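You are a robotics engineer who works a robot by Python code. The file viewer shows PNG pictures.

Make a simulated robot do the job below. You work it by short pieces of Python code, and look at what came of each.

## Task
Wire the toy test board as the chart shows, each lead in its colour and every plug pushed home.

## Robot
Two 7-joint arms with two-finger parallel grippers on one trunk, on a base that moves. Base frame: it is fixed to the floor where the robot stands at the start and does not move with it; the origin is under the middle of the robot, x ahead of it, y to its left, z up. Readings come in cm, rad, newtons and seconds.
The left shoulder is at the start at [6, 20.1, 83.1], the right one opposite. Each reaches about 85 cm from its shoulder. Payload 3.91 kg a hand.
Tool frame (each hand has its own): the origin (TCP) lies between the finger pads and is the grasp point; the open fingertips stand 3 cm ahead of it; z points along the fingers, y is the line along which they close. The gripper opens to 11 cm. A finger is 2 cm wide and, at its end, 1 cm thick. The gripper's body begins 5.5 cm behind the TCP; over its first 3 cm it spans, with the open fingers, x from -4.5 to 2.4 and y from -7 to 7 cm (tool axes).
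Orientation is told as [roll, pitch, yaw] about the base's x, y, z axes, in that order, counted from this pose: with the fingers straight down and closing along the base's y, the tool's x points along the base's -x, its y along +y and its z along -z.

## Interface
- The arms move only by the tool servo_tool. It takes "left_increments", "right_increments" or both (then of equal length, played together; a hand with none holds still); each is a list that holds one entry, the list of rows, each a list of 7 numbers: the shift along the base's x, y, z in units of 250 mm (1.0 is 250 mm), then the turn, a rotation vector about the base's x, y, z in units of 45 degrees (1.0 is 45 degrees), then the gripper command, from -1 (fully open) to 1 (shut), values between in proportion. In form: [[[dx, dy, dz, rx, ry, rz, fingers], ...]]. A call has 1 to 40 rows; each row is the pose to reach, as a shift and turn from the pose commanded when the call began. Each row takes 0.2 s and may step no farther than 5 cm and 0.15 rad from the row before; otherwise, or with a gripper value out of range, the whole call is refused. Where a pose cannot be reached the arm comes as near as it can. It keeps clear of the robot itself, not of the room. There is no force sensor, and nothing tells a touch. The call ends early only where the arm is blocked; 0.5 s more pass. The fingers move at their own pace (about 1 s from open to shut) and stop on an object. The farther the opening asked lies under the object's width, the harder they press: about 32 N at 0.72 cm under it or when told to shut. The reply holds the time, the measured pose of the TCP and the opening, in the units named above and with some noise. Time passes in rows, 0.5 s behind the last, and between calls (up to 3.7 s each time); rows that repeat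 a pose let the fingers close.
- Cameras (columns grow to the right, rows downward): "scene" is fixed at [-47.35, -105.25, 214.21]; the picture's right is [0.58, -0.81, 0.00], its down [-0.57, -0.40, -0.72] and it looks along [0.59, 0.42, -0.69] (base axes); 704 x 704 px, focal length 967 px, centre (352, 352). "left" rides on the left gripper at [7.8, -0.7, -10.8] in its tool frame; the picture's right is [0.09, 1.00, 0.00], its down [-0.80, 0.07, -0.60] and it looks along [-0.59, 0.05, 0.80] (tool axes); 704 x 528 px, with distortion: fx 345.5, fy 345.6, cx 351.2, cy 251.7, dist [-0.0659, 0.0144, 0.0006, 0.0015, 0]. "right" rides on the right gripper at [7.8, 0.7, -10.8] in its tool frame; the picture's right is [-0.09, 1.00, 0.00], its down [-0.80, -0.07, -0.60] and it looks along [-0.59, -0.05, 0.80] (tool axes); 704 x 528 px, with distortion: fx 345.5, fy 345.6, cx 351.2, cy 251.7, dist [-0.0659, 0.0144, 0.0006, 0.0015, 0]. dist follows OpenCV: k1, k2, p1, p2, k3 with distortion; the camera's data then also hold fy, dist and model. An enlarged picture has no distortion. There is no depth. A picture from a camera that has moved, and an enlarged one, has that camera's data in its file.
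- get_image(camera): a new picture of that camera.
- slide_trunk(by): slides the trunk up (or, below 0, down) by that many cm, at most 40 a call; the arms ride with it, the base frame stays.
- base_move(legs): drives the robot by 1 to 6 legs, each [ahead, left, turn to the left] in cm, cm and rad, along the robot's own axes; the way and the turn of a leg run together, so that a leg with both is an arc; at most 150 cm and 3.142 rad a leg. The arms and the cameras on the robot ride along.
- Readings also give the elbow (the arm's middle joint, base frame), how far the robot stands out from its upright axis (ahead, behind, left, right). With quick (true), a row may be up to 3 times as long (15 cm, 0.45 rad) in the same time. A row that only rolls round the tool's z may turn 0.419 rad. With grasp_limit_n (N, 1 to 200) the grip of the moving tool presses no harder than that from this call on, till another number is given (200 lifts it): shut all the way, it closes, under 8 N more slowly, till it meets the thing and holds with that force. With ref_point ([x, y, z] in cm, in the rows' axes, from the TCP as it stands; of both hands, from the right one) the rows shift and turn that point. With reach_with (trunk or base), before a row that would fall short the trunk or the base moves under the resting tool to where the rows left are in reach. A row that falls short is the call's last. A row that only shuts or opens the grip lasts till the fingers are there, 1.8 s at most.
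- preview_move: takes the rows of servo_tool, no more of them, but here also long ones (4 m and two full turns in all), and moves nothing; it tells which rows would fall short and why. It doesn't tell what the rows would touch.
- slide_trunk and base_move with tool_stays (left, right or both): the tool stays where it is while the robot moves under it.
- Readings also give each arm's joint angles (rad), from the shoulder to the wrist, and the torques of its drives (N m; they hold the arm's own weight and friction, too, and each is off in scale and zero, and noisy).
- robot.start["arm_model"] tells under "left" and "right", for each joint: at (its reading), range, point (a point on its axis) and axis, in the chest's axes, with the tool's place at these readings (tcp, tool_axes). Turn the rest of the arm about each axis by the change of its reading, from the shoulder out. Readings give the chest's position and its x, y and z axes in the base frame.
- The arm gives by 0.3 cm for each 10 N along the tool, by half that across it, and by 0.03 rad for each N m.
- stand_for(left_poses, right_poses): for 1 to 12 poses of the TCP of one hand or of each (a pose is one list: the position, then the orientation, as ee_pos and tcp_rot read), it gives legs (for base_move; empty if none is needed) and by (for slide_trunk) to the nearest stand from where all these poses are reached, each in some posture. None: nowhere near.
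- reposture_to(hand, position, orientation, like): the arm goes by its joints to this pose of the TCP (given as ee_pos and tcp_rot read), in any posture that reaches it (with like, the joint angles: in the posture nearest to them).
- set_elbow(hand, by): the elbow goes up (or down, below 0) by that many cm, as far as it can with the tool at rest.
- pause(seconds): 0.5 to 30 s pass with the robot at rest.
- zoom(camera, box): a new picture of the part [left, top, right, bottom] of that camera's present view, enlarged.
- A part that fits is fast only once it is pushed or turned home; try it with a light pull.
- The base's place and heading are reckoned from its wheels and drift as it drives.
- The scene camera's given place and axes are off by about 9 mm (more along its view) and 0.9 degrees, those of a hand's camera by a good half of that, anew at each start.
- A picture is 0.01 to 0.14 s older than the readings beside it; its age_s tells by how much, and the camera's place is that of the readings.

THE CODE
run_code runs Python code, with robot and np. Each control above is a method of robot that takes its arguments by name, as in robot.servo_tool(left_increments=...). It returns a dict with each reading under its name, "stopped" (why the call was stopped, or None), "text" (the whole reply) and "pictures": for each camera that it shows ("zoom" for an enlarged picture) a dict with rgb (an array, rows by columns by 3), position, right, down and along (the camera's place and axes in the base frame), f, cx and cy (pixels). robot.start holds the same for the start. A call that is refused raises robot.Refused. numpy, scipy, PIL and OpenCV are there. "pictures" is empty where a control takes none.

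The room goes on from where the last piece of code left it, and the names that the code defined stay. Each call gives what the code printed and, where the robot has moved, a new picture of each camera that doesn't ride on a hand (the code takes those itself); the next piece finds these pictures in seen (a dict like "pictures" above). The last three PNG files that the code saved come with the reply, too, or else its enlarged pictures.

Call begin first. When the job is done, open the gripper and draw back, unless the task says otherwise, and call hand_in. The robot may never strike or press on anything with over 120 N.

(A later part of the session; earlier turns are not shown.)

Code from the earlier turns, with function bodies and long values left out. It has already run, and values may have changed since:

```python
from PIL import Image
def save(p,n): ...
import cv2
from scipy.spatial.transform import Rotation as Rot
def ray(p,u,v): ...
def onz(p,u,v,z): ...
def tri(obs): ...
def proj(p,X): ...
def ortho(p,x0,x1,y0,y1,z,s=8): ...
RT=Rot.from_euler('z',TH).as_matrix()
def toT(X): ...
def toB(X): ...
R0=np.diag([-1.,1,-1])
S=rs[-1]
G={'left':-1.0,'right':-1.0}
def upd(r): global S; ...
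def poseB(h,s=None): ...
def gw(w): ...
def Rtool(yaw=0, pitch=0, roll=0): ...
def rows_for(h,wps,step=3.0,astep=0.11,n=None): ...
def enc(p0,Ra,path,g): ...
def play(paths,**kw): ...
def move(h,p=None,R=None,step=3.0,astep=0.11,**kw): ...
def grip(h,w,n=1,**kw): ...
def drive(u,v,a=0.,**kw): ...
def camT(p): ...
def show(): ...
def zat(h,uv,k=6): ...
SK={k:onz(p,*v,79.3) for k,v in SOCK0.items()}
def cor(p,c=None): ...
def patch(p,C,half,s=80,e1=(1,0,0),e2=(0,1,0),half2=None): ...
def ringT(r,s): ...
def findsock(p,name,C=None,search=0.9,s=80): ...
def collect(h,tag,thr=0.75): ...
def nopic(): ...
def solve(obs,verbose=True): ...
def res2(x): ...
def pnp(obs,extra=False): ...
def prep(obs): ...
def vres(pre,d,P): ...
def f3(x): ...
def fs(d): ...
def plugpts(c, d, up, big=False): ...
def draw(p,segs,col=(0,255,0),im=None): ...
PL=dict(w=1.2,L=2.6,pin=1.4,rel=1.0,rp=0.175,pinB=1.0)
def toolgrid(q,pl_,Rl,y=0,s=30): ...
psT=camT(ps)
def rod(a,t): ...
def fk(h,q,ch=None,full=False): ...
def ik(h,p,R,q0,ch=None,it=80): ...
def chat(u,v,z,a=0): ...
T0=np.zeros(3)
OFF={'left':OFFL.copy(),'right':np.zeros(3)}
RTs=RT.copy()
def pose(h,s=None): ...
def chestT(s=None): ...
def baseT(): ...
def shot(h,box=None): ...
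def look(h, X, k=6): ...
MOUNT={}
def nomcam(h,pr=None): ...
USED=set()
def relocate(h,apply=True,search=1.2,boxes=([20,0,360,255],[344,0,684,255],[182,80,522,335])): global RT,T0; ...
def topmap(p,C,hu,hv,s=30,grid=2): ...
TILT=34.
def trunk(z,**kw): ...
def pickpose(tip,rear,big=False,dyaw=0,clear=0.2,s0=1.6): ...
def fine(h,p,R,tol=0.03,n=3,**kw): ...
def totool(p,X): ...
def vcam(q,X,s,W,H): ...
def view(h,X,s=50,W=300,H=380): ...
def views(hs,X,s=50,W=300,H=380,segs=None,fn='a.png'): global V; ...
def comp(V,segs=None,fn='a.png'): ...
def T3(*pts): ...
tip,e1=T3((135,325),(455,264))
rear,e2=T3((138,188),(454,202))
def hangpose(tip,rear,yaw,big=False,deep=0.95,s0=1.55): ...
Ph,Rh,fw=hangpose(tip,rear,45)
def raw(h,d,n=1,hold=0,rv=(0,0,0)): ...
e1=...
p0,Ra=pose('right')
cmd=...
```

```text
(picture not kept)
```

```python
CMD={h:poseB(h) for h in G}   # odometry frame
def meas(h,s=None):
    p,R=poseB(h,s);return toT(p)+T0+OFF[h],RT.T@R
def pose(h,s=None):
    p,R=CMD[h];return toT(p)+T0+OFF[h],RT.T@R
def sync(h,al=1.0):
    p,R=CMD[h];pm,Rm=poseB(h);rv=Rot.from_matrix(Rm@R.T).as_rotvec()
    CMD[h]=(p+al*(pm-p),Rot.from_rotvec(al*rv).as_matrix()@R)
def setcmd(h,p,R): CMD[h]=(toB(np.array(p,float)-T0-OFF[h]),RT@R)
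def play(paths,al=0.3,**kw):
    n=max(len(v) for v in paths.values())
    paths={h:v+[v[-1]]*(n-len(v)) for h,v in paths.items()}
    for i in range(0,n,40):
        a={h+'_increments':[enc(*pose(h),v[i:i+40],G[h])] for h,v in paths.items()}
        r=upd(robot.servo_tool(**a,**kw));ok=not r.get('stopped')
        for h,v in paths.items():
            setcmd(h,*v[min(i+39,n-1)]);p,R=pose(h);pm,Rm=meas(h)
            e=np.linalg.norm(p-pm);ea=Rot.from_matrix(R@Rm.T).magnitude()
            if e>0.5 or ea>0.03: print('off target',h,pm-p,ea);ok=False
        if not ok:
            print([l for l in r['text'].split('\n') if ': [' not in l])
            for h in paths: sync(h)
            raise RuntimeError('move fell short')
    for h in paths: sync(h,al)
    return True
def raw(h,d,n=1,hold=0,rv=(0,0,0),**kw):
    p,R=pose(h);d=np.array(d,float);rv=np.array(rv,float)
    path=[(p+d*min(1,(i+1)/n),Rot.from_rotvec(rv*min(1,(i+1)/n)).as_matrix()@R) for i in range(n+hold)]
    r=upd(robot.servo_tool(**{h+'_increments':[enc(p,R,path,G[h])]},**kw));setcmd(h,*path[-1])
    ex=[l for l in r['text'].split('\n') if ': [' not in l and not l.startswith(('time','left_op','right_op'))]
    if ex: print(ex)
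    return meas(h)[0]-pose(h)[0]
_drive=drive
def drive(u,v,a=0.,**kw):
    r=_drive(u,v,a,**kw)
    for h in G: sync(h)
    return r
def trunk(z,**kw):
    r=upd(robot.slide_trunk(by=float(z-S['chest position'][2]),**kw))
    for h in G: sync(h)
    return r
_cor=cor
def cor(p,c=None): return p if p.get('done') and c is None else _cor(p,c)
def shot(h,box=None):
    r=robot.zoom(camera=h,box=[float(b) for b in box]) if box is not None else robot.get_image(camera=h)
    p=dict(r['pictures']['zoom' if box is not None else h]);p['cam']=h
    if h=='scene':
        for k in('position','right','down','along'): p[k]=np.asarray(p[k])@RTs
        p=_cor(p)
    else:
        n=nomcam(h)
        for k in('position','right','down','along'): p[k]=n[k]
        p['tool']=pose(h)
    p['done']=True
    return p
for d in([0,0,0],[.1,0,0],[0,.1,0],[-.03,0,0],[0,0,-.3],[0,0,-.3],[0,0,-.3],[0,0,1],[0,0,-.5]):
    e=raw('right',d);im=look('right',SK['BATTERY'],5);r=findsock(im,'BATTERY')
    print(d,e,r[0]-SK['BATTERY'],round(r[2],2))
nopic()
```

```text
[0, 0, 0] [0.028 0.01  0.   ] [-0.225 -0.075  0.   ] 0.91
[0.1, 0, 0] [ 0.083  0.022 -0.25 ] [-0.125 -0.069  0.   ] 0.9
[0, 0.1, 0] [ 0.11  -0.005 -0.1  ] [-0.165  0.002  0.   ] 0.9
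[-0.03, 0, 0] [ 0.128  0.001 -0.1  ] [-0.221 -0.104  0.   ] 0.9
[0, 0, -0.3] [ 0.113 -0.046 -0.19 ] [-0.139 -0.076  0.   ] 0.9
[0, 0, -0.3] [ 0.133  0.077 -0.23 ] [-0.301 -0.121  0.   ] 0.91
[0, 0, -0.3] [ 0.167 -0.08  -0.22 ] [-0.223 -0.018  0.   ] 0.9
[0, 0, 1] [ 0.046 -0.038 -0.13 ] [-0.139 -0.029  0.   ] 0.9
[0, 0, -0.5] [-0.029 -0.065 -0.2  ] [-0.11  -0.029  0.   ] 0.9
at 144 s; pictures: scene, none.png
```

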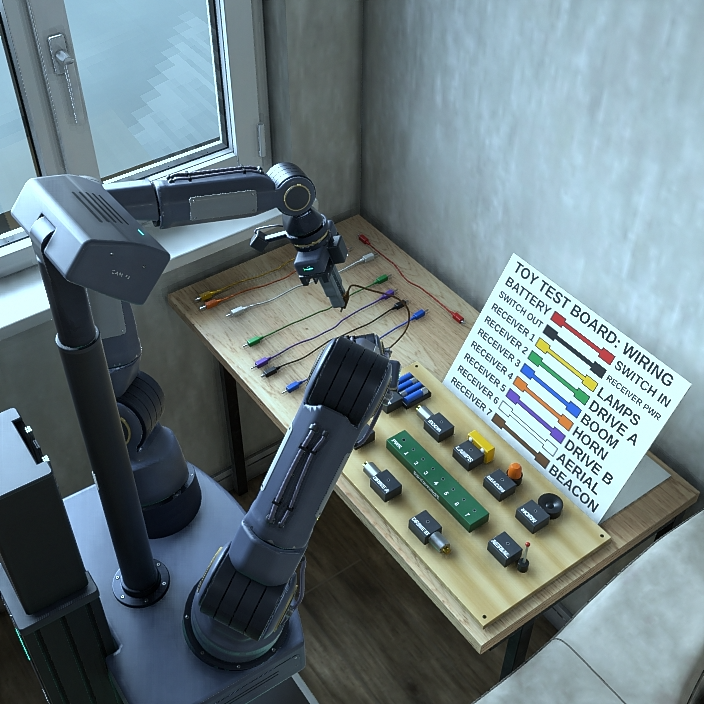

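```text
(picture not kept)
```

```python
def nomheld(deep,s):
    t=np.radians(TILT);d=np.array([np.sin(t),0,np.cos(t)]);f=np.array([-np.cos(t),0,np.sin(t)])
    return dict(tip=np.array([-1,0,3.])-deep*f+s*d,d=d)
HELD={'right':nomheld(0.95,2.95),'left':nomheld(0.4,3.0)}
def align(a,b):
    c=np.cross(a,b);s=np.linalg.norm(c)
    return np.eye(3) if s<1e-9 else rod(c/s,np.arctan2(s,a@b))
def plugpose(h,tip,yaw):
    R=Rtool(yaw,TILT);R=align(R@HELD[h]['d'],np.array([0,0,-1.]))@R
    return np.array(tip,float)-R@HELD[h]['tip'],R
def obspose(h,X,az,D=30,el=24,off=13,dyaw=0):
    R=Rtool(az+dyaw,90-el-off);a,e=np.radians(az),np.radians(el)
    C=np.array(X)-D*np.array([np.cos(a)*np.cos(e),np.sin(a)*np.cos(e),-np.sin(e)])
    return C-R@MOUNT[h]['t'],R
def both(l,r,step=2.5,astep=0.1):
    n=max(len(rows_for('left',[l],step,astep)),len(rows_for('right',[r],step,astep)))
    return play({'left':rows_for('left',[l],n=n),'right':rows_for('right',[r],n=n)})
K='BEACON'
Lo=obspose('left',SK[K],-45);print(Lo[0])
both((Lo[0]+[0,0,6],Lo[1]),plugpose('right',SK[K]+[0,0,7],45));show()
trunk(86,tool_stays='both');show()
both(Lo,plugpose('right',SK[K]+[0,0,1.2],45),step=1.5);upd(robot.pause(seconds=1));show()
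views(['right','left'],SK[K]+[0,0,3],55,330,440)
```

```text
[ 64.482 -30.408  91.9  ]
left [ 64.522 -30.478  97.908] z [ 0.565 -0.565 -0.602] x [-0.425  0.426 -0.799] open 1.07 q [-0.49, 0.463, 0.005, 1.944, 0.463, 0.028, -0.866] elb [ 34.754  -1.898 128.85 ]
right [ 73.169 -42.022  91.326] z [ 0.394  0.394 -0.83 ] x [-0.585 -0.588 -0.558] open 1.06 q [0.368, 0.618, 0.518, 1.595, -0.37, 0.609, -0.599] elb [ 39.319 -62.32  121.65 ]
base [ 15.416 -25.993   0.002] chest z 97.94 t 146.8
left [ 64.724 -30.709  98.029] z [ 0.563 -0.567 -0.602] x [-0.424  0.428 -0.799] open 1.07 q [-0.995, 0.342, -0.513, 1.73, 0.333, 0.415, -0.593] elb [ 27.353  -4.063 119.62 ]
right [ 73.316 -42.155  91.366] z [ 0.393  0.39  -0.833] x [-0.585 -0.593 -0.554] open 1.06 q [0.323, 0.487, 0.604, 1.41, -0.318, 0.918, -0.56] elb [ 36.118 -60.869 112.62 ]
base [ 15.416 -25.993   0.002] chest z 86.33 t 149.2
left [ 64.487 -30.417  91.845] z [ 0.565 -0.563 -0.603] x [-0.426  0.426 -0.798] open 1.07 q [-0.799, 0.382, -0.323, 1.868, 0.459, 0.218, -0.768] elb [ 29.748  -3.519 118.79 ]
right [ 73.062 -41.999  85.589] z [ 0.396  0.396 -0.829] x [-0.586 -0.585 -0.56 ] open 1.06 q [0.356, 0.531, 0.572, 1.536, -0.335, 0.745, -0.569] elb [ 37.326 -61.505 111.96 ]
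base [ 15.416 -25.993   0.002] chest z 86.33 t 151.7
at 152 s; pictures: scene, a.png
```

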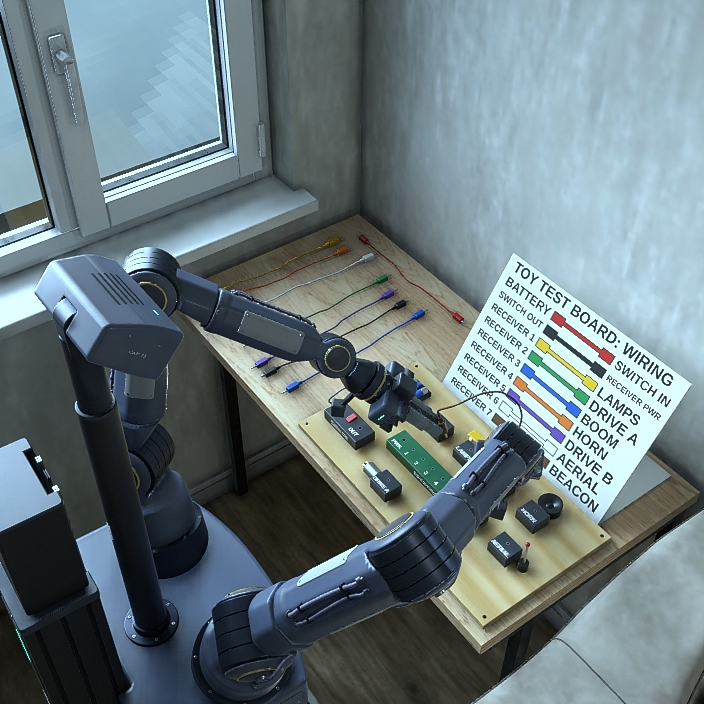

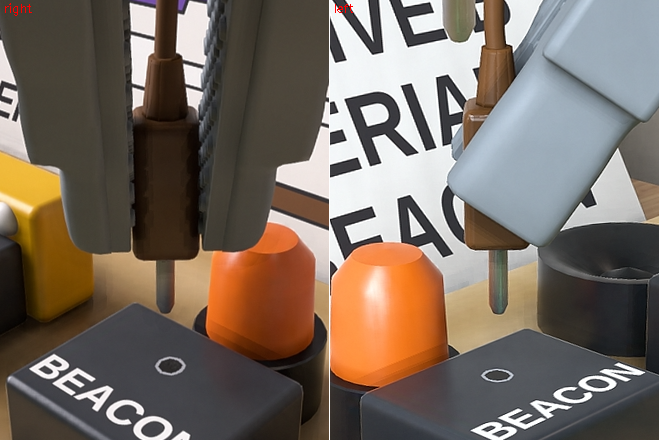

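```python
def anchor(K,manual=None):
    # shift each view's camera so that it sees the socket where the model has it
    for i,v in enumerate(V):
        if manual and manual.get(i) is not None: uv=(manual[i][0]%v['rgb'].shape[1],manual[i][1]);sc=1
        else:
            r=findsock(v['raw'],K,search=0.7)
            if r is None or r[2]<0.5: print('socket not found in',v['cam'],r);continue
            uv=proj(v,r[0]);sc=r[2]
        o,d=ray(v,*uv);X=o+d*((SK[K]-o)@d);sh=SK[K]-X;v['position']=v['position']+sh;v['shift']=v.get('shift',0)+sh
        print(v['cam'],'socket px',np.round(uv,1),round(sc,2),'shift',sh)
def measure(h,K,tips,rears=None,manual=None):
    anchor(K,manual);tip,e=T3(*tips);print('tip-socket',tip-SK[K],e)
    p,R=pose(h);own=[v for v in V if v['cam']==h][0];sh=own.get('shift',np.zeros(3))
    HELD[h]['tip']=R.T@(tip-sh-p);HELD[h]['sh']=sh
    if rears:
        rear,e=T3(*rears);d=(tip-rear)/np.linalg.norm(tip-rear);print('axis',d,np.linalg.norm(tip-rear),e);HELD[h]['d']=R.T@d
    print(HELD[h]);return tip
tip=measure('right',K,[(165,312),(498,313)],[(165,57),(497,48)])
print('dome',T3((265,240),(390,255))[0]-SK[K])
def hover(h,K,z,yaw,step=0.5):
    p,R=plugpose(h,SK[K]+[0,0,z]-HELD[h]['sh'],yaw);move(h,p,R,step=step,al=0);upd(robot.pause(seconds=0.5))
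hover('right',K,0.3,45)
views(['right','left'],SK[K]+[0,0,1],90,300,300);anchor(K)
```

```text
right socket px [169.9 365.4] 0.91 shift [0.027 0.158 0.169]
left socket px [166.9 375. ] 0.91 shift [0.044 0.007 0.06 ]
tip-socket [-0.084  0.051  1.283] [0.01, 0.01]
axis [-0.003 -0.003 -1.   ] 4.9793018813398815 [0.01, 0.01]
{'tip': array([ 1.585, -0.008,  4.923]), 'd': array([ 0.564, -0.001,  0.826]), 'sh': array([0.027, 0.158, 0.169])}
dome [2.957 0.015 1.638]
right socket px [149.6 243.8] 0.89 shift [0.089 0.079 0.176]
left socket px [153.1 237.6] 0.9 shift [0.042 0.007 0.055]
at 153 s; pictures: scene, a.png
```

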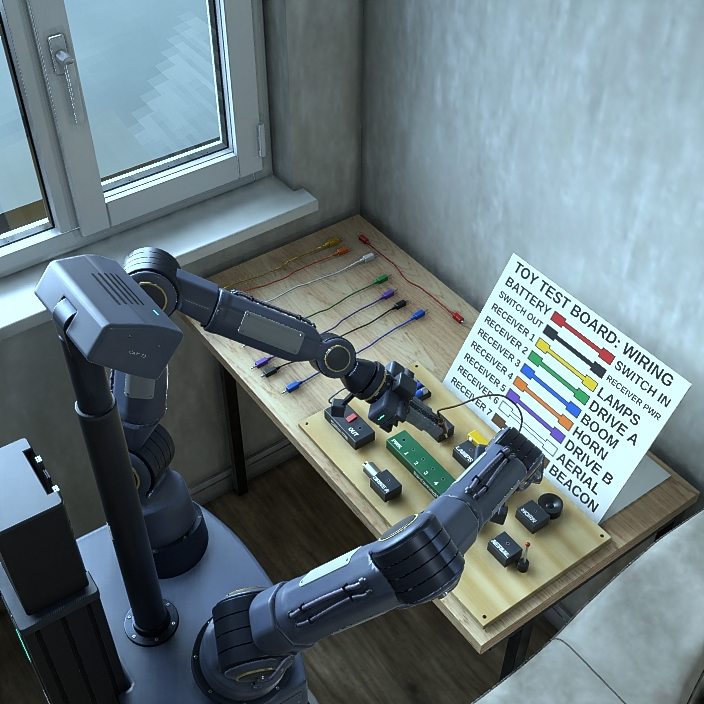

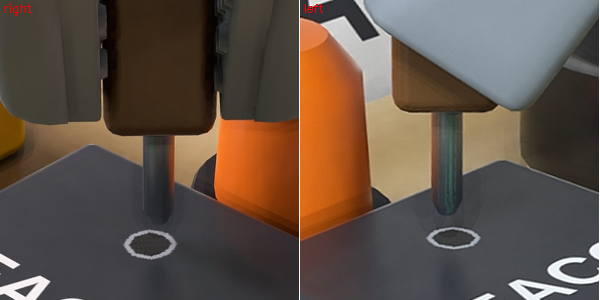

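```python
TPL={}
def settpl(tips):
    W=V[0]['rgb'].shape[1];X,_=T3(*tips)
    for u,vv in tips:
        v=V[int(u//W)];o,d=ray(v,u%W,vv);P=o+d*((X-o)@d)-v.get('shift',0)
        w=vcam(v['raw'],P,90,200,360);TPL[v['cam']]=w['rgb'][180-150:180+4,100-24:100+25].copy()
def track(v,X,srch=0.35):
    # X: expected tip (anchored frame); returns tip pixel in v
    P=X-v.get('shift',0);n=int(srch*90);w=vcam(v['raw'],P,90,200,400)
    roi=w['rgb'][200-150-n:200+4+n,100-24-n:100+25+n];m=cv2.matchTemplate(roi,TPL[v['cam']],cv2.TM_CCOEFF_NORMED)
    i,j=np.unravel_index(m.argmax(),m.shape);o,d=ray(w,100+j-n,200+i-n);Q=o+d*np.linalg.norm(P-o)+v.get('shift',0)
    return proj(v,Q),float(m[i,j])
def anchorq(K):
    ok=True
    for v in V:
        r=findsock(v['raw'],K,search=0.6)
        if r is None or r[2]<0.5: print('socket not found in',v['cam'],r);ok=False;continue
        o,d=ray(v,*proj(v,r[0]));sh=SK[K]-(o+d*((SK[K]-o)@d));v['position']=v['position']+sh;v['shift']=sh
    return ok
def servo(h,o,K,z=0.25,n=5,tol=0.035):
    global V
    for it in range(n):
        V=[view(c,SK[K]+[0,0,1],90,300,300) for c in(h,o)]
        if not anchorq(K): comp(V);return None
        p,R=pose(h);X=p+R@HELD[h]['tip']+V[0]['shift']
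        (u0,s0),(u1,s1)=track(V[0],X),track(V[1],X)
        tip,e=tri([(V[0],*u0),(V[1],*u1)]);err=tip-SK[K]-[0,0,z];print('err',err,e,round(s0,2),round(s1,2))
        comp(V,[(tip,tip+[0,0,0.3])])
        if min(s0,s1)<0.6 or max(e)>0.06: print('tracking doubtful');return None
        if np.linalg.norm(err[:2])<tol and abs(err[2])<0.12: return tip-SK[K]
        if it<n-1: raw(h,-err*np.array([0.8,0.8,0.8 if abs(err[2])>0.08 else 0]),hold=1)
    return tip-SK[K] if np.linalg.norm(err[:2])<2*tol else None
settpl([(158.5,216),(447,213)])
r=servo('right','left',K);print(r)
if r is not None:
    print(raw('right',[0,0,-r[2]-0.4],n=4),S['right_joint torques'])
    views(['right','left'],SK[K]+[0,0,1],90,300,300,fn='b.png')
```

```text
err [ 0.123 -0.007  0.041] [0.03, 0.03] 1.0 1.0
err [-0.034 -0.012 -0.076] [0.03, 0.03] 0.88 0.87
err [-0.011 -0.019 -0.052] [0.03, 0.03] 0.92 0.9
[-0.011 -0.019  0.198]
[-0.025 -0.056 -0.016] [-3.04, -9.21, 3.03, -5.38, 0.01, -0.73, -0.06]
at 155 s; pictures: scene, a.png, b.png
```

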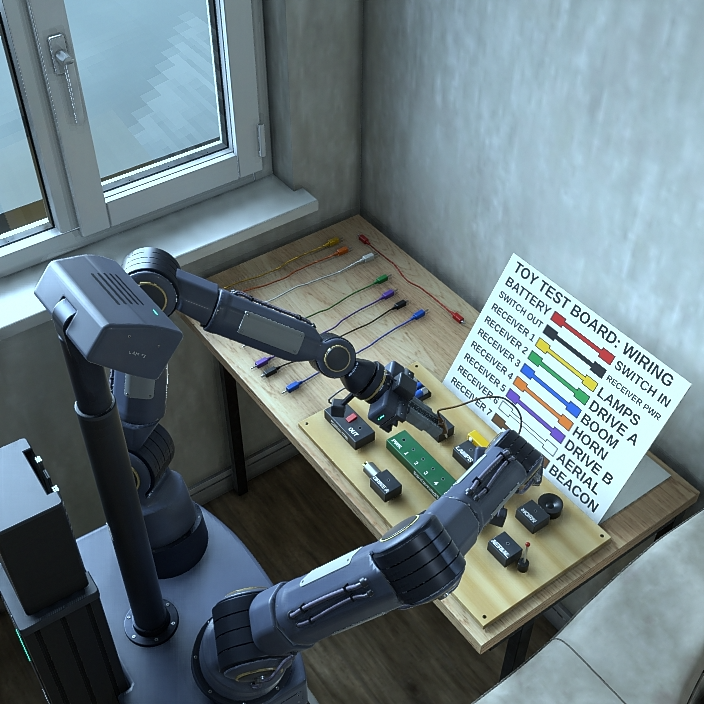

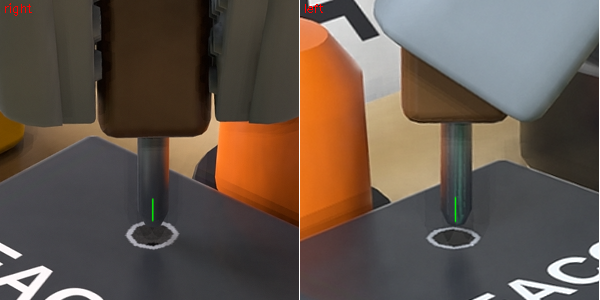

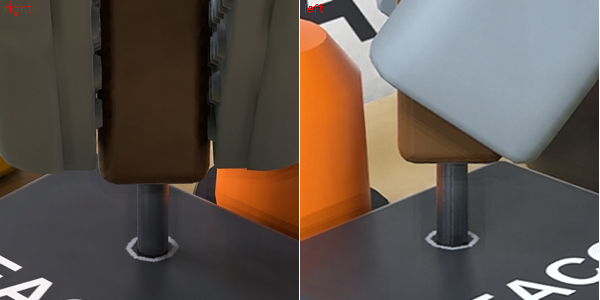

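```python
def force(h,tau0):
    p,R,pts,ax=fk(h,S[h+'_joint angles'],None,True);P=p+R@HELD[h]['tip'];J=np.cross(ax,P-pts)/100
    return -np.linalg.lstsq(J,np.array(S[h+'_joint torques'])-tau0,rcond=None)[0]
tau0=np.array(S['right_joint torques']);ims=[]
for i,dz in enumerate([0.3,0.3,0.2,0.2,0.2,0.2]):
    e=raw('right',[0,0,-dz],n=2);print(dz,e,force('right',tau0),S['right_opening'])
    ims.append(view('left',SK[K]+[0,0,1],60,160,240))
comp(ims)
views(['right','left'],SK[K]+[0,0,1],90,300,300,fn='b.png');
```

```text
0.3 [ 0.042 -0.096 -0.076] [-0.7    0.366  0.389] 1.06
0.3 [-0.017  0.043  0.044] [1.65  0.089 1.776] 1.06
0.2 [-0.017  0.043  0.224] [ 0.792 -0.292  2.985] 1.06
0.2 [0.136 0.001 0.214] [ 1.273 -0.16   4.974] 1.06
0.2 [-0.006 -0.049  0.224] [ 1.711 -0.127  3.53 ] 1.06
0.2 [ 0.051 -0.029  0.304] [-0.699 -1.405  4.773] 1.06
at 159 s; pictures: scene, a.png, b.png
```

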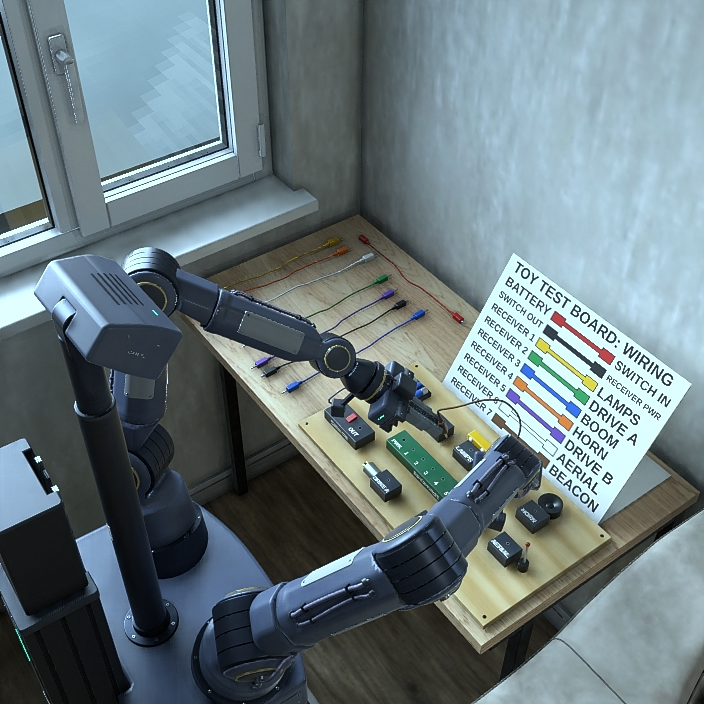

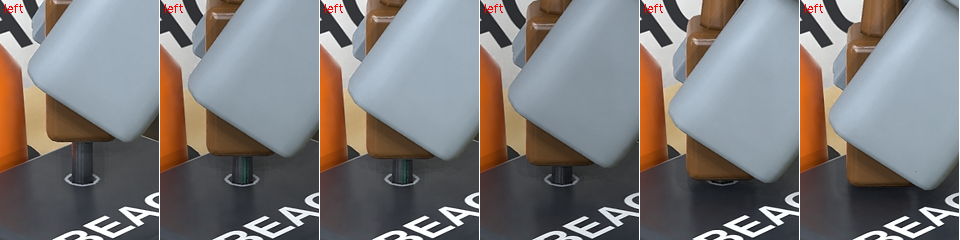

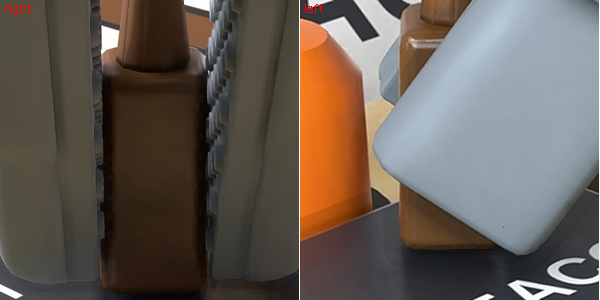

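```python
ims=[]
for i,dz in enumerate([0.2,0.2,0.15,-0.55,-0.3,-0.15,0.6,0.3]):
    e=raw('right',[0,0,-dz],n=2);print(dz,e,force('right',tau0),S['right_opening'])
    ims.append(view('left',SK[K]+[0,0,0.5],70,130,200))
comp(ims)
```

```text
0.2 [ 0.045 -0.042  0.494] [ 0.915 -0.464  7.743] 1.06
0.2 [ 0.045 -0.042  0.694] [-1.756 -0.96  10.762] 1.06
0.15 [ 0.026 -0.048  0.834] [ 2.178 -0.105 10.596] 1.06
-0.55 [ 0.045 -0.042  0.294] [1.318 0.417 3.947] 1.06
-0.3 [ 0.054 -0.038  0.004] [ 1.732  0.432 -0.808] 1.06
-0.15 [ 0.06  -0.026 -0.146] [ 1.857 -0.087 -2.419] 1.06
0.6 [ 0.041 -0.032  0.454] [ 1.037 -1.422  5.218] 1.06
0.3 [ 0.026 -0.048  0.734] [ 2.464 -0.903 10.352] 1.06
at 163 s; pictures: scene, a.png
```

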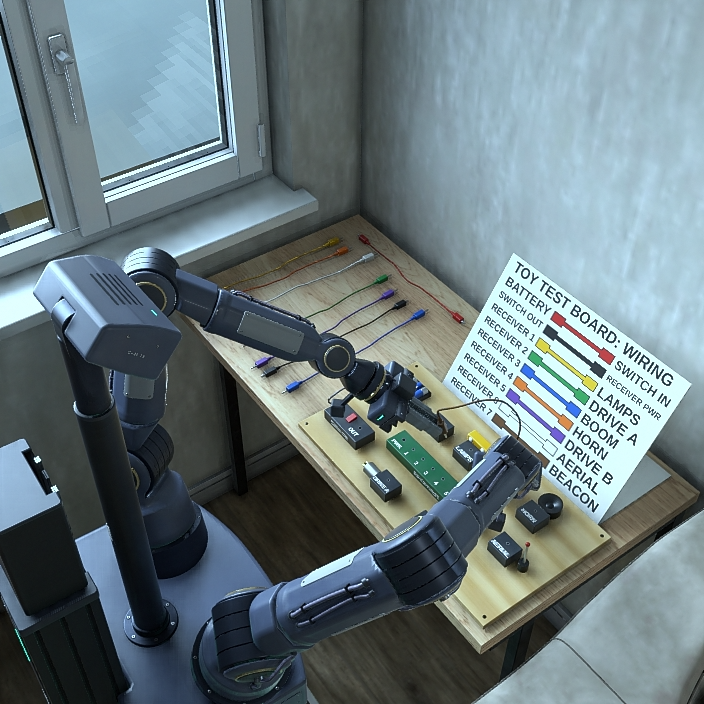

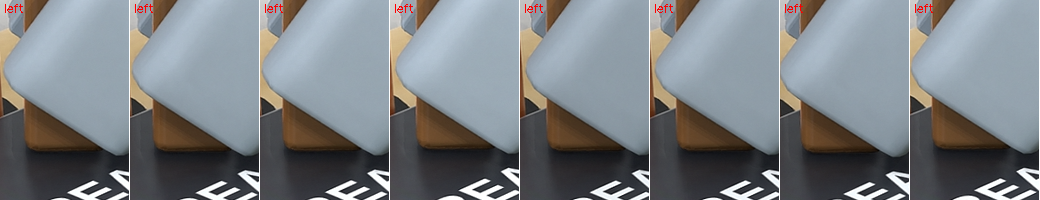

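```python
def release(h,w=1.9,back=6):
    e=meas(h)[0]-pose(h)[0];raw(h,[0,0,max(0,e[2]-0.08)],n=2)
    grip(h,w);p,R=pose(h);move(h,p-R[:,2]*2,R,step=0.7);move(h,p-R[:,2]*back,R,step=1.5)
release('right');USED.add(K)
a=view('right',SK[K]+[0,0,2],60,300,340);b=view('left',SK[K]+[0,0,2],60,300,340);comp([a,b],fn='b.png')
K='R7'
Ro=obspose('right',SK[K],45,D=29,el=26);print(Ro[0])
move('right',Ro[0]+[0,0,1],Ro[1]);grip('right',7)
both(plugpose('left',SK[K]+[0,0,6],-45),Ro,step=2)
move('left',*plugpose('left',SK[K]+[0,0,1.2],-45),step=1.5);upd(robot.pause(seconds=1));show()
views(['left','right'],SK[K]+[0,0,3],55,330,440);
```

```text
[ 57.097 -52.661  91.771]
left [ 64.343 -41.773  85.574] z [ 0.397 -0.395 -0.828] x [-0.586  0.585 -0.56 ] open 1.07 q [-1.112, 0.81, -0.574, 1.492, 0.344, 0.574, -0.342] elb [ 31.877 -18.51  115.45 ]
right [ 57.146 -52.661  91.758] z [ 0.549  0.551 -0.629] x [-0.446 -0.444 -0.777] open 6.97 q [1.164, -0.105, 0.707, 1.972, 0.764, 0.962, -1.705] elb [ 19.855 -54.404 118.76 ]
base [ 15.416 -25.993   0.002] chest z 85.96 t 174.1
at 174 s; pictures: scene, b.png, a.png
```

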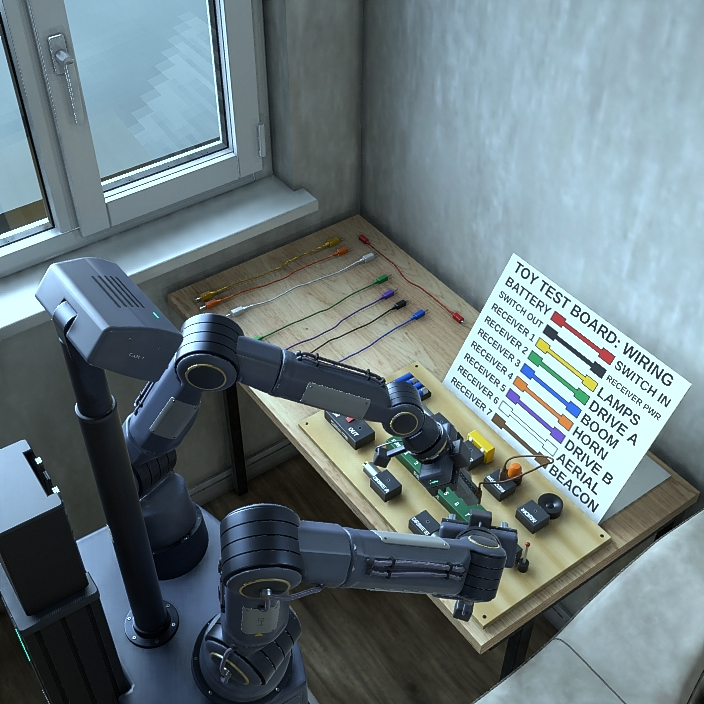

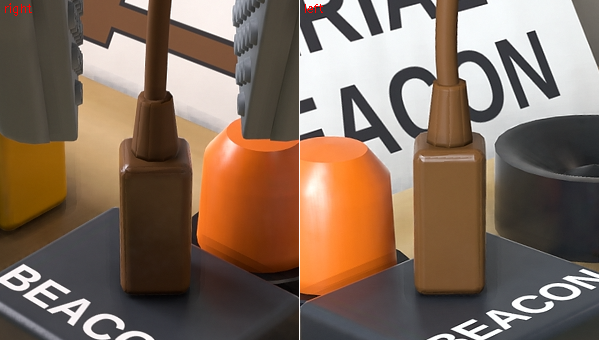

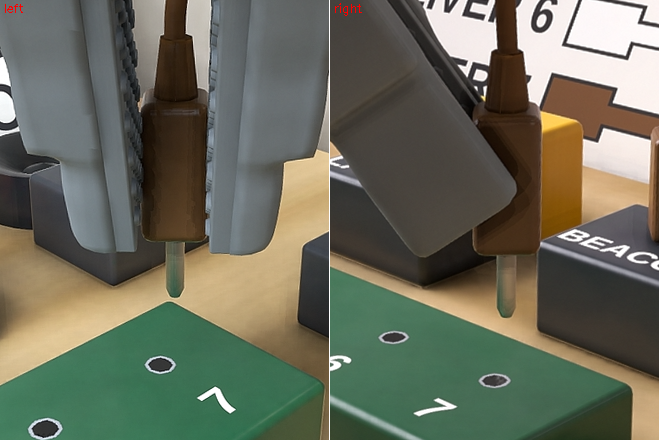

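```python
def enter(h,o,K,yaw):
    r=servo(h,o,K)
    if r is None: return False
    e=raw(h,[0,0,-r[2]-0.4],n=4);print('entered',e)
    views([h,o],SK[K]+[0,0,0.7],80,200,220,fn='b.png');return True
tips=[(175,296),(506,316)]
measure('left',K,tips,[(175,37),(509,52)]);settpl(tips)
hover('left',K,0.3,-45);enter('left','right',K,-45)
```

```text
left socket px [159.9 364.3] 0.91 shift [-0.008 -0.128  0.114]
right socket px [164.1 380.2] 0.91 shift [0.078 0.054 0.188]
tip-socket [-0.046 -0.351  1.442] [0.01, 0.01]
axis [-0.009  0.004 -1.   ] 4.981237149287593 [0.01, 0.01]
{'tip': array([ 0.778, -0.169,  5.193]), 'd': array([ 0.568, -0.005,  0.823]), 'sh': array([-0.008, -0.128,  0.114])}
err [ 0.15  -0.136  0.377] [0.07, 0.07] 0.36 0.53
tracking doubtful
at 176 s; pictures: scene, a.png
```

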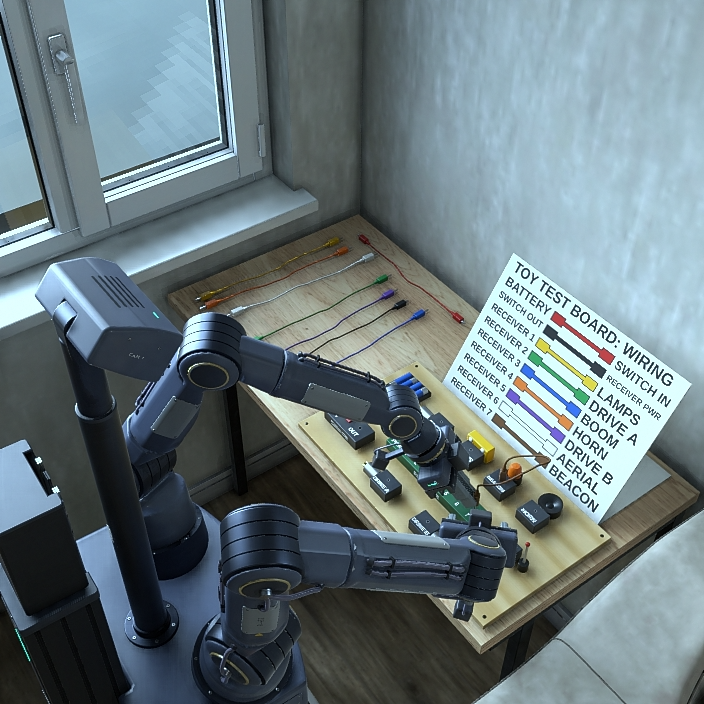

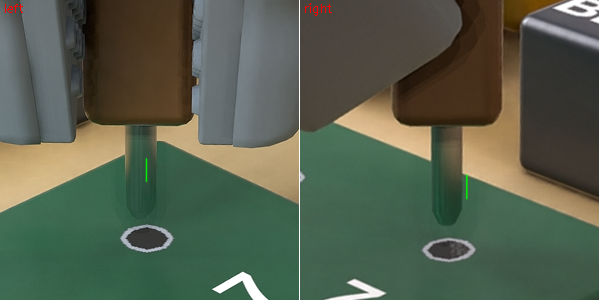

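```python
def settpl(tips):
    W=V[0]['rgb'].shape[1];X,_=T3(*tips)
    for u,vv in tips:
        v=V[int(u//W)];o,d=ray(v,u%W,vv);P=o+d*((X-o)@d)-v.get('shift',0)
        w=vcam(v['raw'],P,90,200,800);TPL[v['cam']]=w['rgb'][400-TA:400-TB,100-46:100+47].copy()
TA,TB=300,112
def track(v,X,srch=0.3):
    P=X-v.get('shift',0);n=int(srch*90);w=vcam(v['raw'],P,90,200,800)
    roi=w['rgb'][400-TA-n:400-TB+n,100-46-n:100+47+n];m=cv2.matchTemplate(roi,TPL[v['cam']],cv2.TM_CCOEFF_NORMED)
    i,j=np.unravel_index(m.argmax(),m.shape);o,d=ray(w,100+j-n,400+i-n);Q=o+d*np.linalg.norm(P-o)+v.get('shift',0)
    return proj(v,Q),float(m[i,j])
def servo(h,o,K,z=0.25,n=6,tol=0.035):
    global V
    for it in range(n):
        V=[view(c,SK[K]+[0,0,1.8],70,220,380) for c in(h,o)]
        if not anchorq(K): comp(V);return None
        p,R=pose(h);X=p+R@HELD[h]['tip']+V[0]['shift']
        u0=proj(V[0],X);u1,s1=track(V[1],X)
        tip,e=tri([(V[0],*u0),(V[1],*u1)]);err=tip-SK[K]-[0,0,z];print('err',err,e,round(s1,2))
        comp(V,[(tip,tip+[0,0,0.3])])
        if s1<0.6 or max(e)>0.06: print('tracking doubtful');return None
        if np.linalg.norm(err[:2])<tol and abs(err[2])<0.12: return tip-SK[K]
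        if it<n-1: raw(h,-err*np.array([0.7,0.7,0.8 if abs(err[2])>0.08 else 0]),hold=1)
    return tip-SK[K] if np.linalg.norm(err[:2])<2*tol else None
V=[view(c,SK[K]+[0,0,1.8],70,220,380) for c in('left','right')];anchorq(K)
X=pose('left')[0]+pose('left')[1]@HELD['left']['tip']+V[0]['shift'];print(X-SK[K],proj(V[0],X),proj(V[1],X)+[220,0]);comp(V)
```

```text
[0.026 0.057 0.289] [103.365 290.787] [327.168 298.165]
at 176 s; pictures: a.png
```

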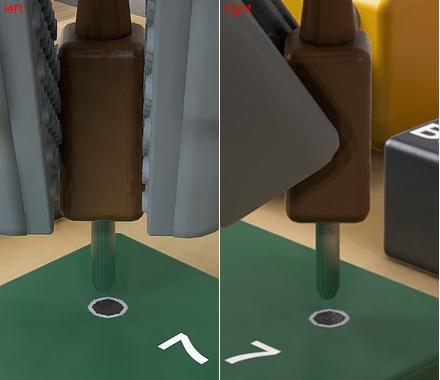

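```python
def push(h,o,K,big=False):
    tau0=np.array(S[h+'_joint torques']);rest=(PL['pinB'] if big else PL['pin'])-0.4
    e0=(meas(h)[0]-pose(h)[0])[2];log=[]
    def st(dz,n):
        e=raw(h,[0,0,-dz],n=n);log.append((round(dz,2),round(e[2]-e0,2),round(force(h,tau0)[2],1)));return e
    st(rest,6);st(0.45,3)
    for i in range(4):
        za=meas(h)[0][2];st(0.2,2)
        if za-meas(h)[0][2]<0.06 and log[-1][2]>8: break
    d=log[-1][1];zh=meas(h)[0][2];st(-d-0.15,4);print('light pull: rose',round(meas(h)[0][2]-zh,2));st(d+0.15,4)
    print('push log (step, lag, force)',log,S[h+'_opening'])
    views([h,o],SK[K]+[0,0,1.6],55,200,260,fn='c.png')
settpl([(103.4,290.8),(327.2,298.2)])
if enter('left','right',K,-45): push('left','right',K)
```

```text
err [0.026 0.057 0.039] [0.0, 0.0] 1.0
err [0.028 0.055 0.039] [0.0, 0.0] 1.0
err [-0.042 -0.064  0.049] [0.0, 0.0] 0.99
err [-0.019 -0.042  0.047] [0.0, 0.0] 0.99
err [ 0.036 -0.003  0.058] [0.0, 0.0] 1.0
err [ 0.031 -0.001  0.052] [0.0, 0.0] 1.0
entered [-0.068 -0.077  0.268]
light pull: rose 0.02
push log (step, lag, force) [(1.0, np.float64(0.22), np.float64(6.6)), (0.45, np.float64(0.15), np.float64(7.3)), (0.2, np.float64(0.33), np.float64(9.9)), (np.float64(-0.48), np.float64(-0.13), np.float64(1.7)), (np.float64(0.48), np.float64(0.33), np.float64(10.4))] 1.07
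at 185 s; pictures: scene, a.png, b.png, c.png
```

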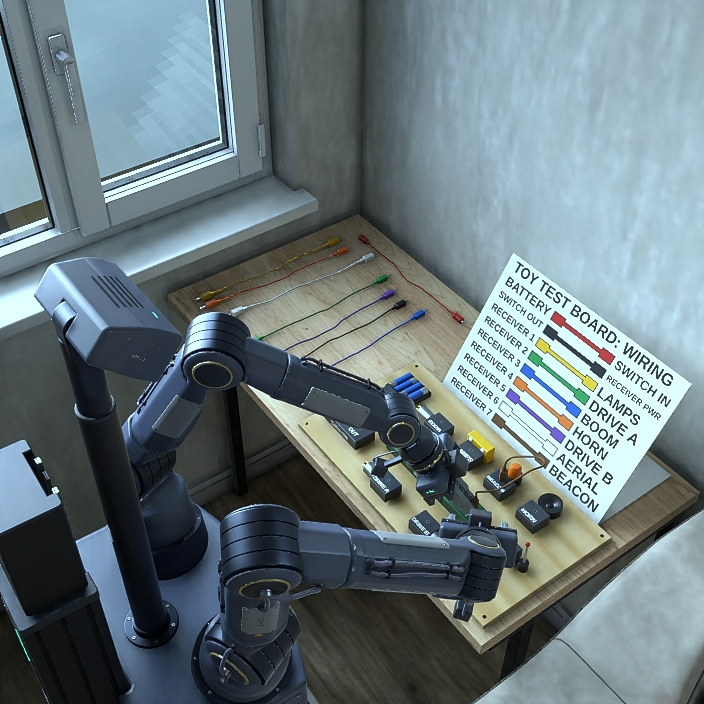

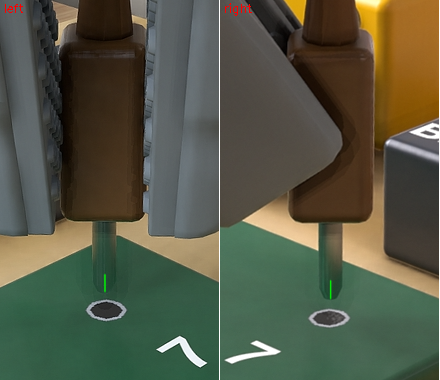

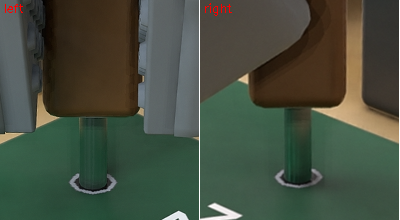

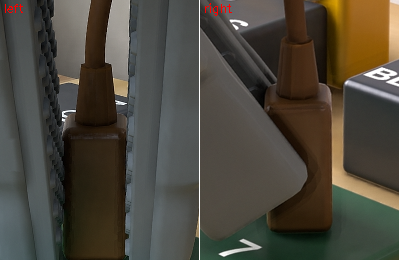

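```python
def release(h,w=1.9,back=6,up=0.3):
    raw(h,[0,0,up],n=2)
    grip(h,w);p,R=pose(h);move(h,p-R[:,2]*2,R,step=0.7);move(h,p-R[:,2]*back,R,step=1.5)
def seated(K,hs,fn='b.png',yaw=None):
    global V
    V=[view(c,SK[K]+[0,0,1.6],55,200,280) for c in hs];comp(V,fn=fn)
release('left');USED.add(K);seated(K,['left','right'])
p,R=pose('left');move('left',p+[-3,8,8],R)
save(shot('right'),'a.png')
both(([58,-8,100],Rtool(-10,10)),([50,-55,100],Rtool(20,20)))
save(shot('scene',[380,380,600,600]),'c.png')
```

```text
at 192 s; pictures: scene, b.png, a.png, c.png
```

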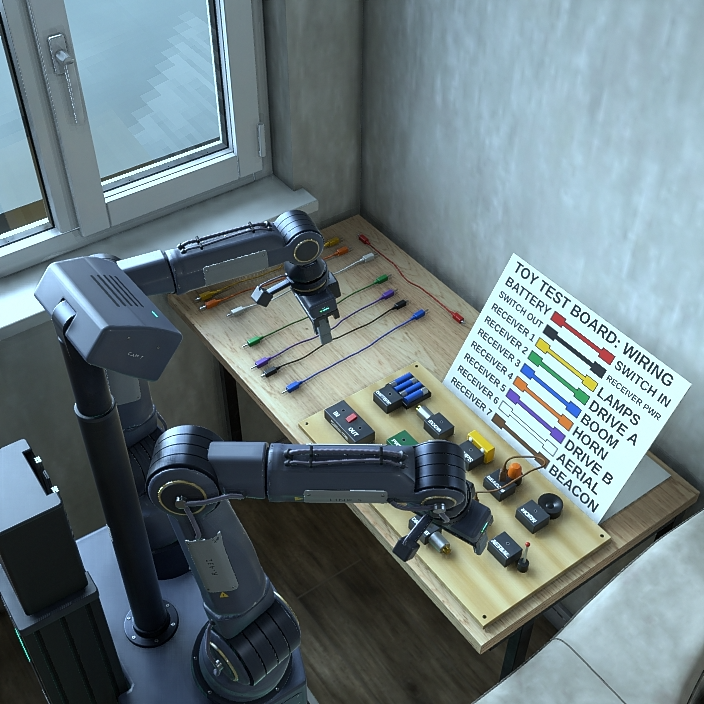

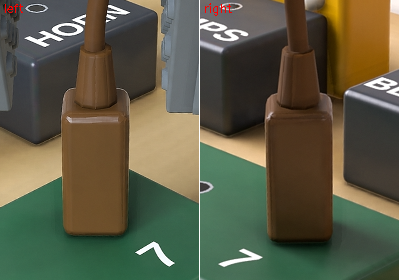

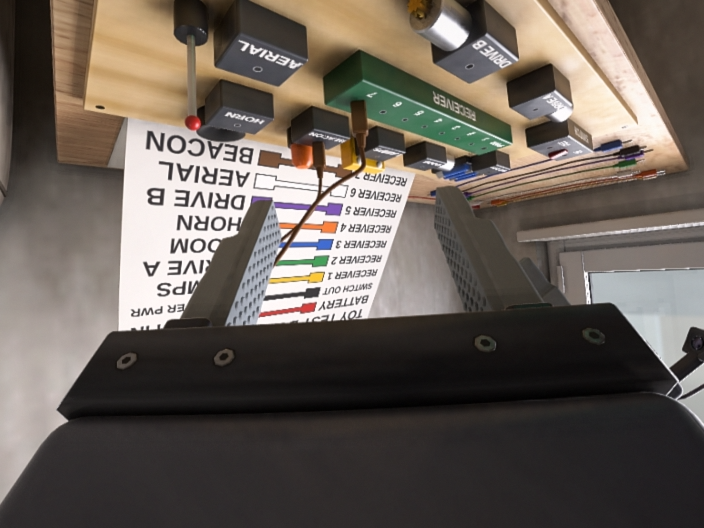

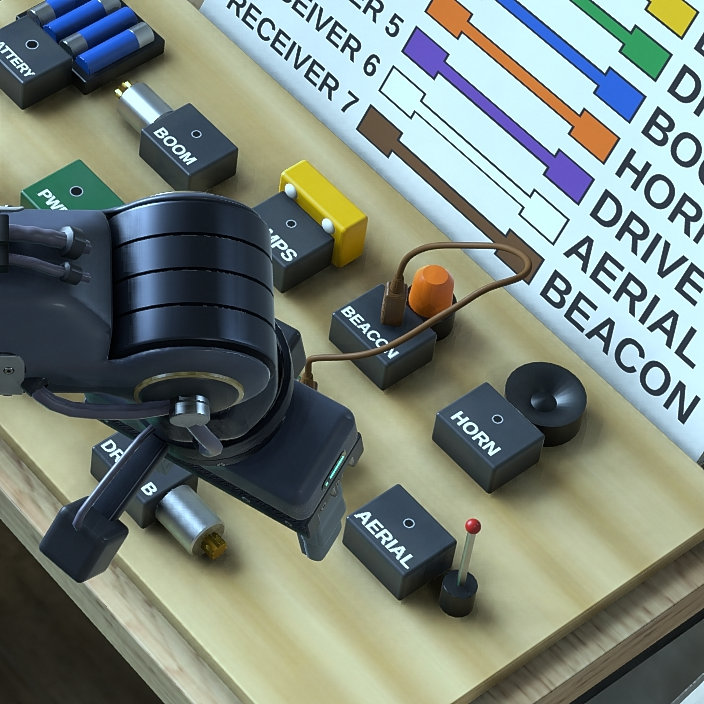

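```python
both(([56,-8,100],Rtool(0,0)),([48,-50,100],Rtool(0,10)))
trunk(97);drive(15.4,-6);show()
move('right',[62,-25,104],Rtool(0,0));upd(robot.pause(seconds=0.5));relocate('right')
move('left',[60,20,100],Rtool(0,0));grip('left',11);upd(robot.pause(seconds=0.5))
u1=shot('left');save(u1,'a.png');u1z=shot('left',[330,0,704,280])
Image.fromarray(topmap(u1z,[60,31,76.5],10,11,30)).save('b.png')
move('left',[68,15,100],Rtool(60,20));upd(robot.pause(seconds=0.5))
u2=shot('left');save(u2,'c.png');show()
```

```text
left [ 55.879  12.025 110.949] z [-0.001 -0.002 -1.   ] x [-1.     0.005  0.001] open 1.87 q [-1.25, 0.347, -1.164, 1.431, -0.028, 1.604, 0.099] elb [ 24.739  14.871 130.43 ]
right [ 47.999 -29.978 110.886] z [ 0.176  0.002 -0.984] x [-0.984  0.002 -0.176] open 6.97 q [1.497, -0.789, 0.881, 1.756, 0.428, 1.546, -0.632] elb [ 19.453 -11.958 127.47 ]
base [15.085 -5.982 -0.003] chest z 96.97 t 197.1
reloc right 26 [-0.366 -0.045  0.014  0.001] 0.008
left [68.03  14.965 99.965] z [ 0.171  0.297 -0.94 ] x [-0.47  -0.814 -0.342] open 11.02 q [-1.04, 0.866, -1.356, 1.452, 0.236, 1.15, 0.874] elb [ 34.286   0.611 125.27 ]
right [ 62.385 -24.946 103.954] z [ 0.     0.001 -1.   ] x [-1.     0.003 -0.   ] open 6.97 q [2.065, -0.89, 1.503, 1.428, 0.588, 1.562, -0.447] elb [ 33.507 -11.773 125.07 ]
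base [15.466 -5.905 -0.004] chest z 97.0 t 205.6
at 206 s; pictures: scene, a.png, b.png, c.png
```

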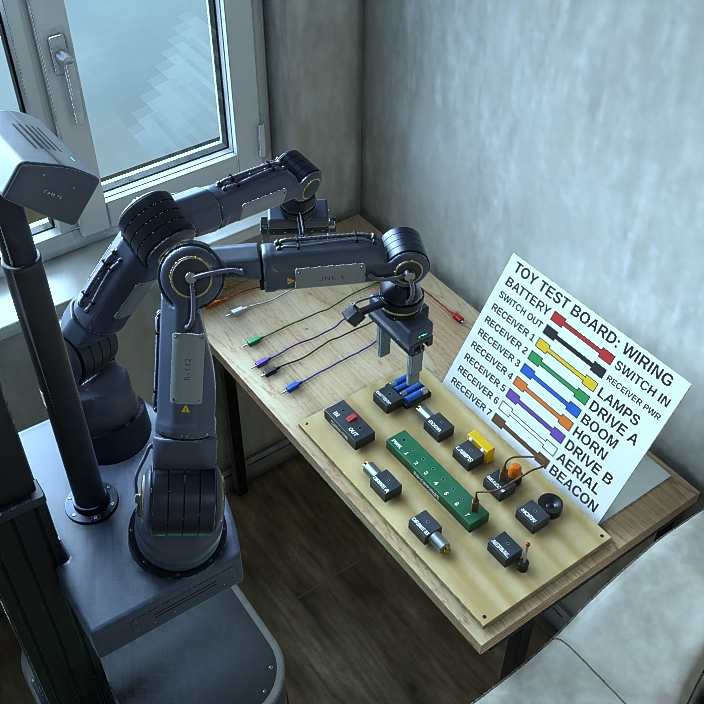

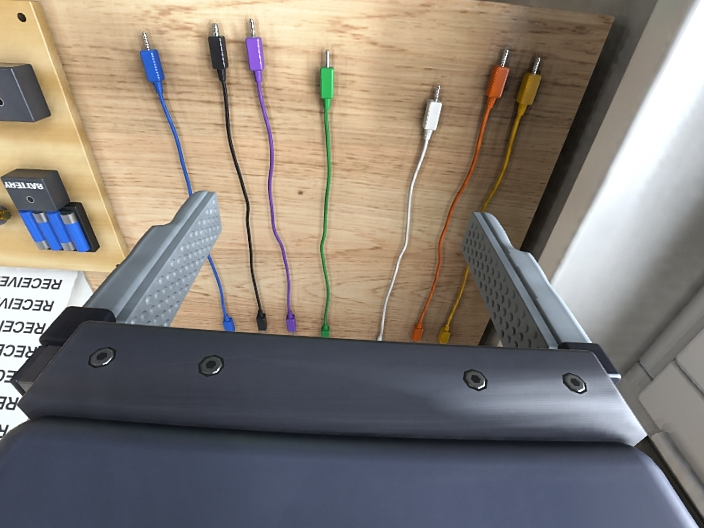

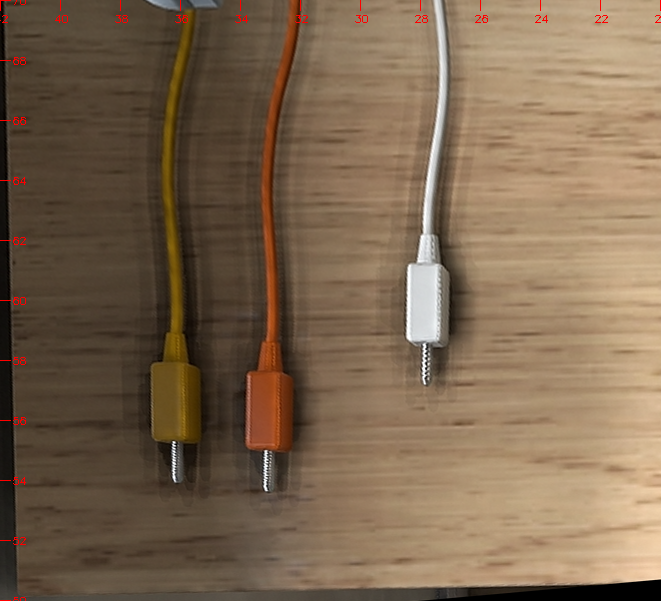

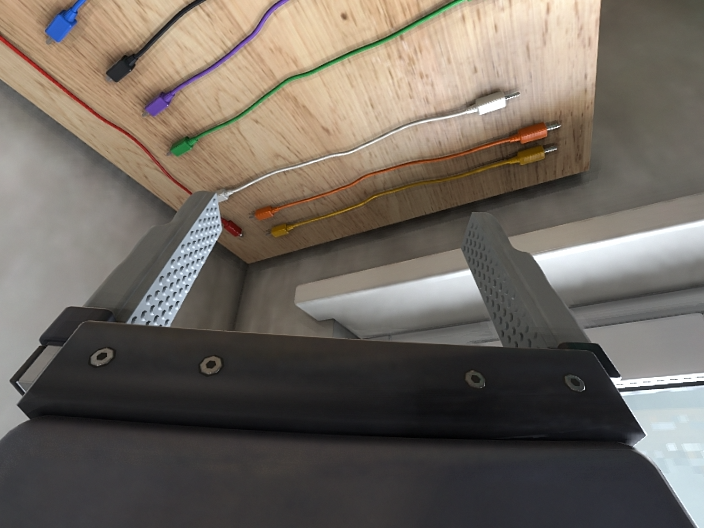

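```python
print('sill bottom',tri([(u2,295,287),(cor(psT),318,211)]),'top',tri([(u2,296,305),(cor(psT),318,200)]))
def lineplane(p,a,b):
    o,d1=ray(p,*a);_,d2=ray(p,*b);n=np.cross(d1,d2);return n/np.linalg.norm(n),o
for (a1,b1,a2,b2) in[((660,0),(535,258),(320,281),(700,192)),((692,0),(552,280),(320,300),(700,221))]:
    n1,o1=lineplane(u1,a1,b1);n2,o2=lineplane(u2,a2,b2)
    for uu in(55,80): print(np.linalg.solve(np.array([n1,n2,[1,0,0]]),[n1@o1,n2@o2,uu]))
def tcp_args(h,p,R):
    return [float(x) for x in toB(np.array(p,float)-T0-OFF[h])],[float(x) for x in Rot.from_matrix(RT@R@R0.T).as_euler('xyz')]
QN={'left':[0.0,0.5,0.0,1.5,-0.35,1.2,0.0],'right':[0.0,0.5,0.3,1.5,-0.35,1.2,0.0]}
def repost(h,p,R,q0=None):
    q,e,el=ik(h,np.array(p,float),R,q0 or QN[h]);print('ik',q,e,el)
    pos,ori=tcp_args(h,p,R)
    r=upd(robot.reposture_to(hand=h,position=pos,orientation=ori,like=[float(x) for x in q]));sync(h);return r
move('right',[58,-28,106],Rtool(0,0));repost('right',[58,-28,106],Rtool(0,0))
move('left',[62,14,104],Rtool(0,0));repost('left',[62,14,104],Rtool(0,0));show();nopic()
```

```text
sill bottom (array([85.338, 35.296, 87.522]), [0.06, 0.06]) top (array([86.863, 37.843, 88.454]), [0.08, 0.08])
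[55.    38.527 84.654]
[80.    37.489 85.875]
[55.    38.168 87.808]
[80.    39.065 87.672]
ik [-0.043  0.203  0.215  1.521 -0.382  1.519  0.29 ] 0.0 [ 28.139 -36.915 128.115]
ik [-0.22   0.329  0.02   1.439 -0.348  1.466  0.295] 0.0 [ 32.318  23.037 127.768]
left [ 62.057  13.985 104.034] z [-0.003  0.    -1.   ] x [-1.     0.002  0.003] open 11.02 q [-0.239, 0.326, 0.002, 1.438, -0.342, 1.47, 0.295] elb [ 31.869  22.481 127.83 ]
right [ 57.955 -28.042 106.032] z [ 0.     0.004 -1.   ] x [-1.     0.003  0.   ] open 6.97 q [-0.051, 0.197, 0.209, 1.525, -0.377, 1.518, 0.293] elb [ 27.49  -37.394 128.38 ]
base [15.466 -5.905 -0.004] chest z 97.0 t 216.5
at 217 s; pictures: scene, none.png
```

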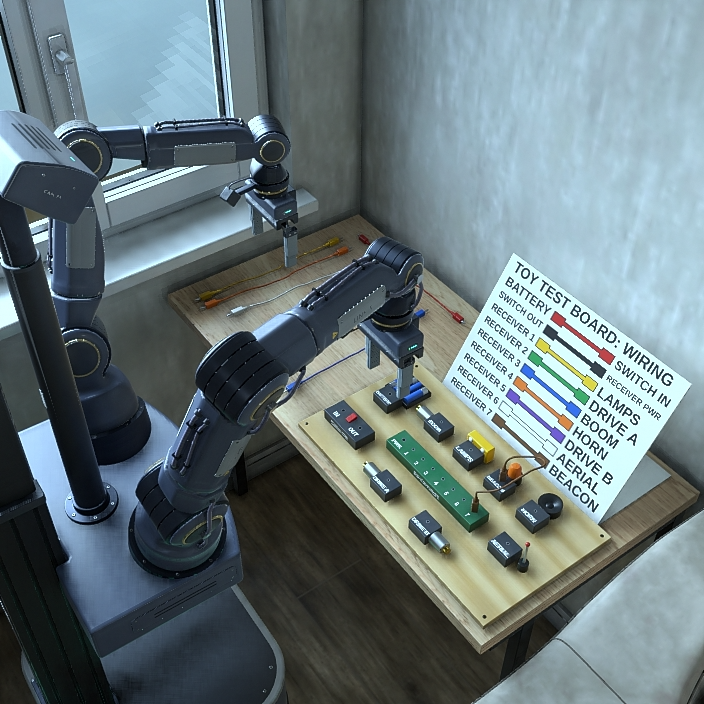

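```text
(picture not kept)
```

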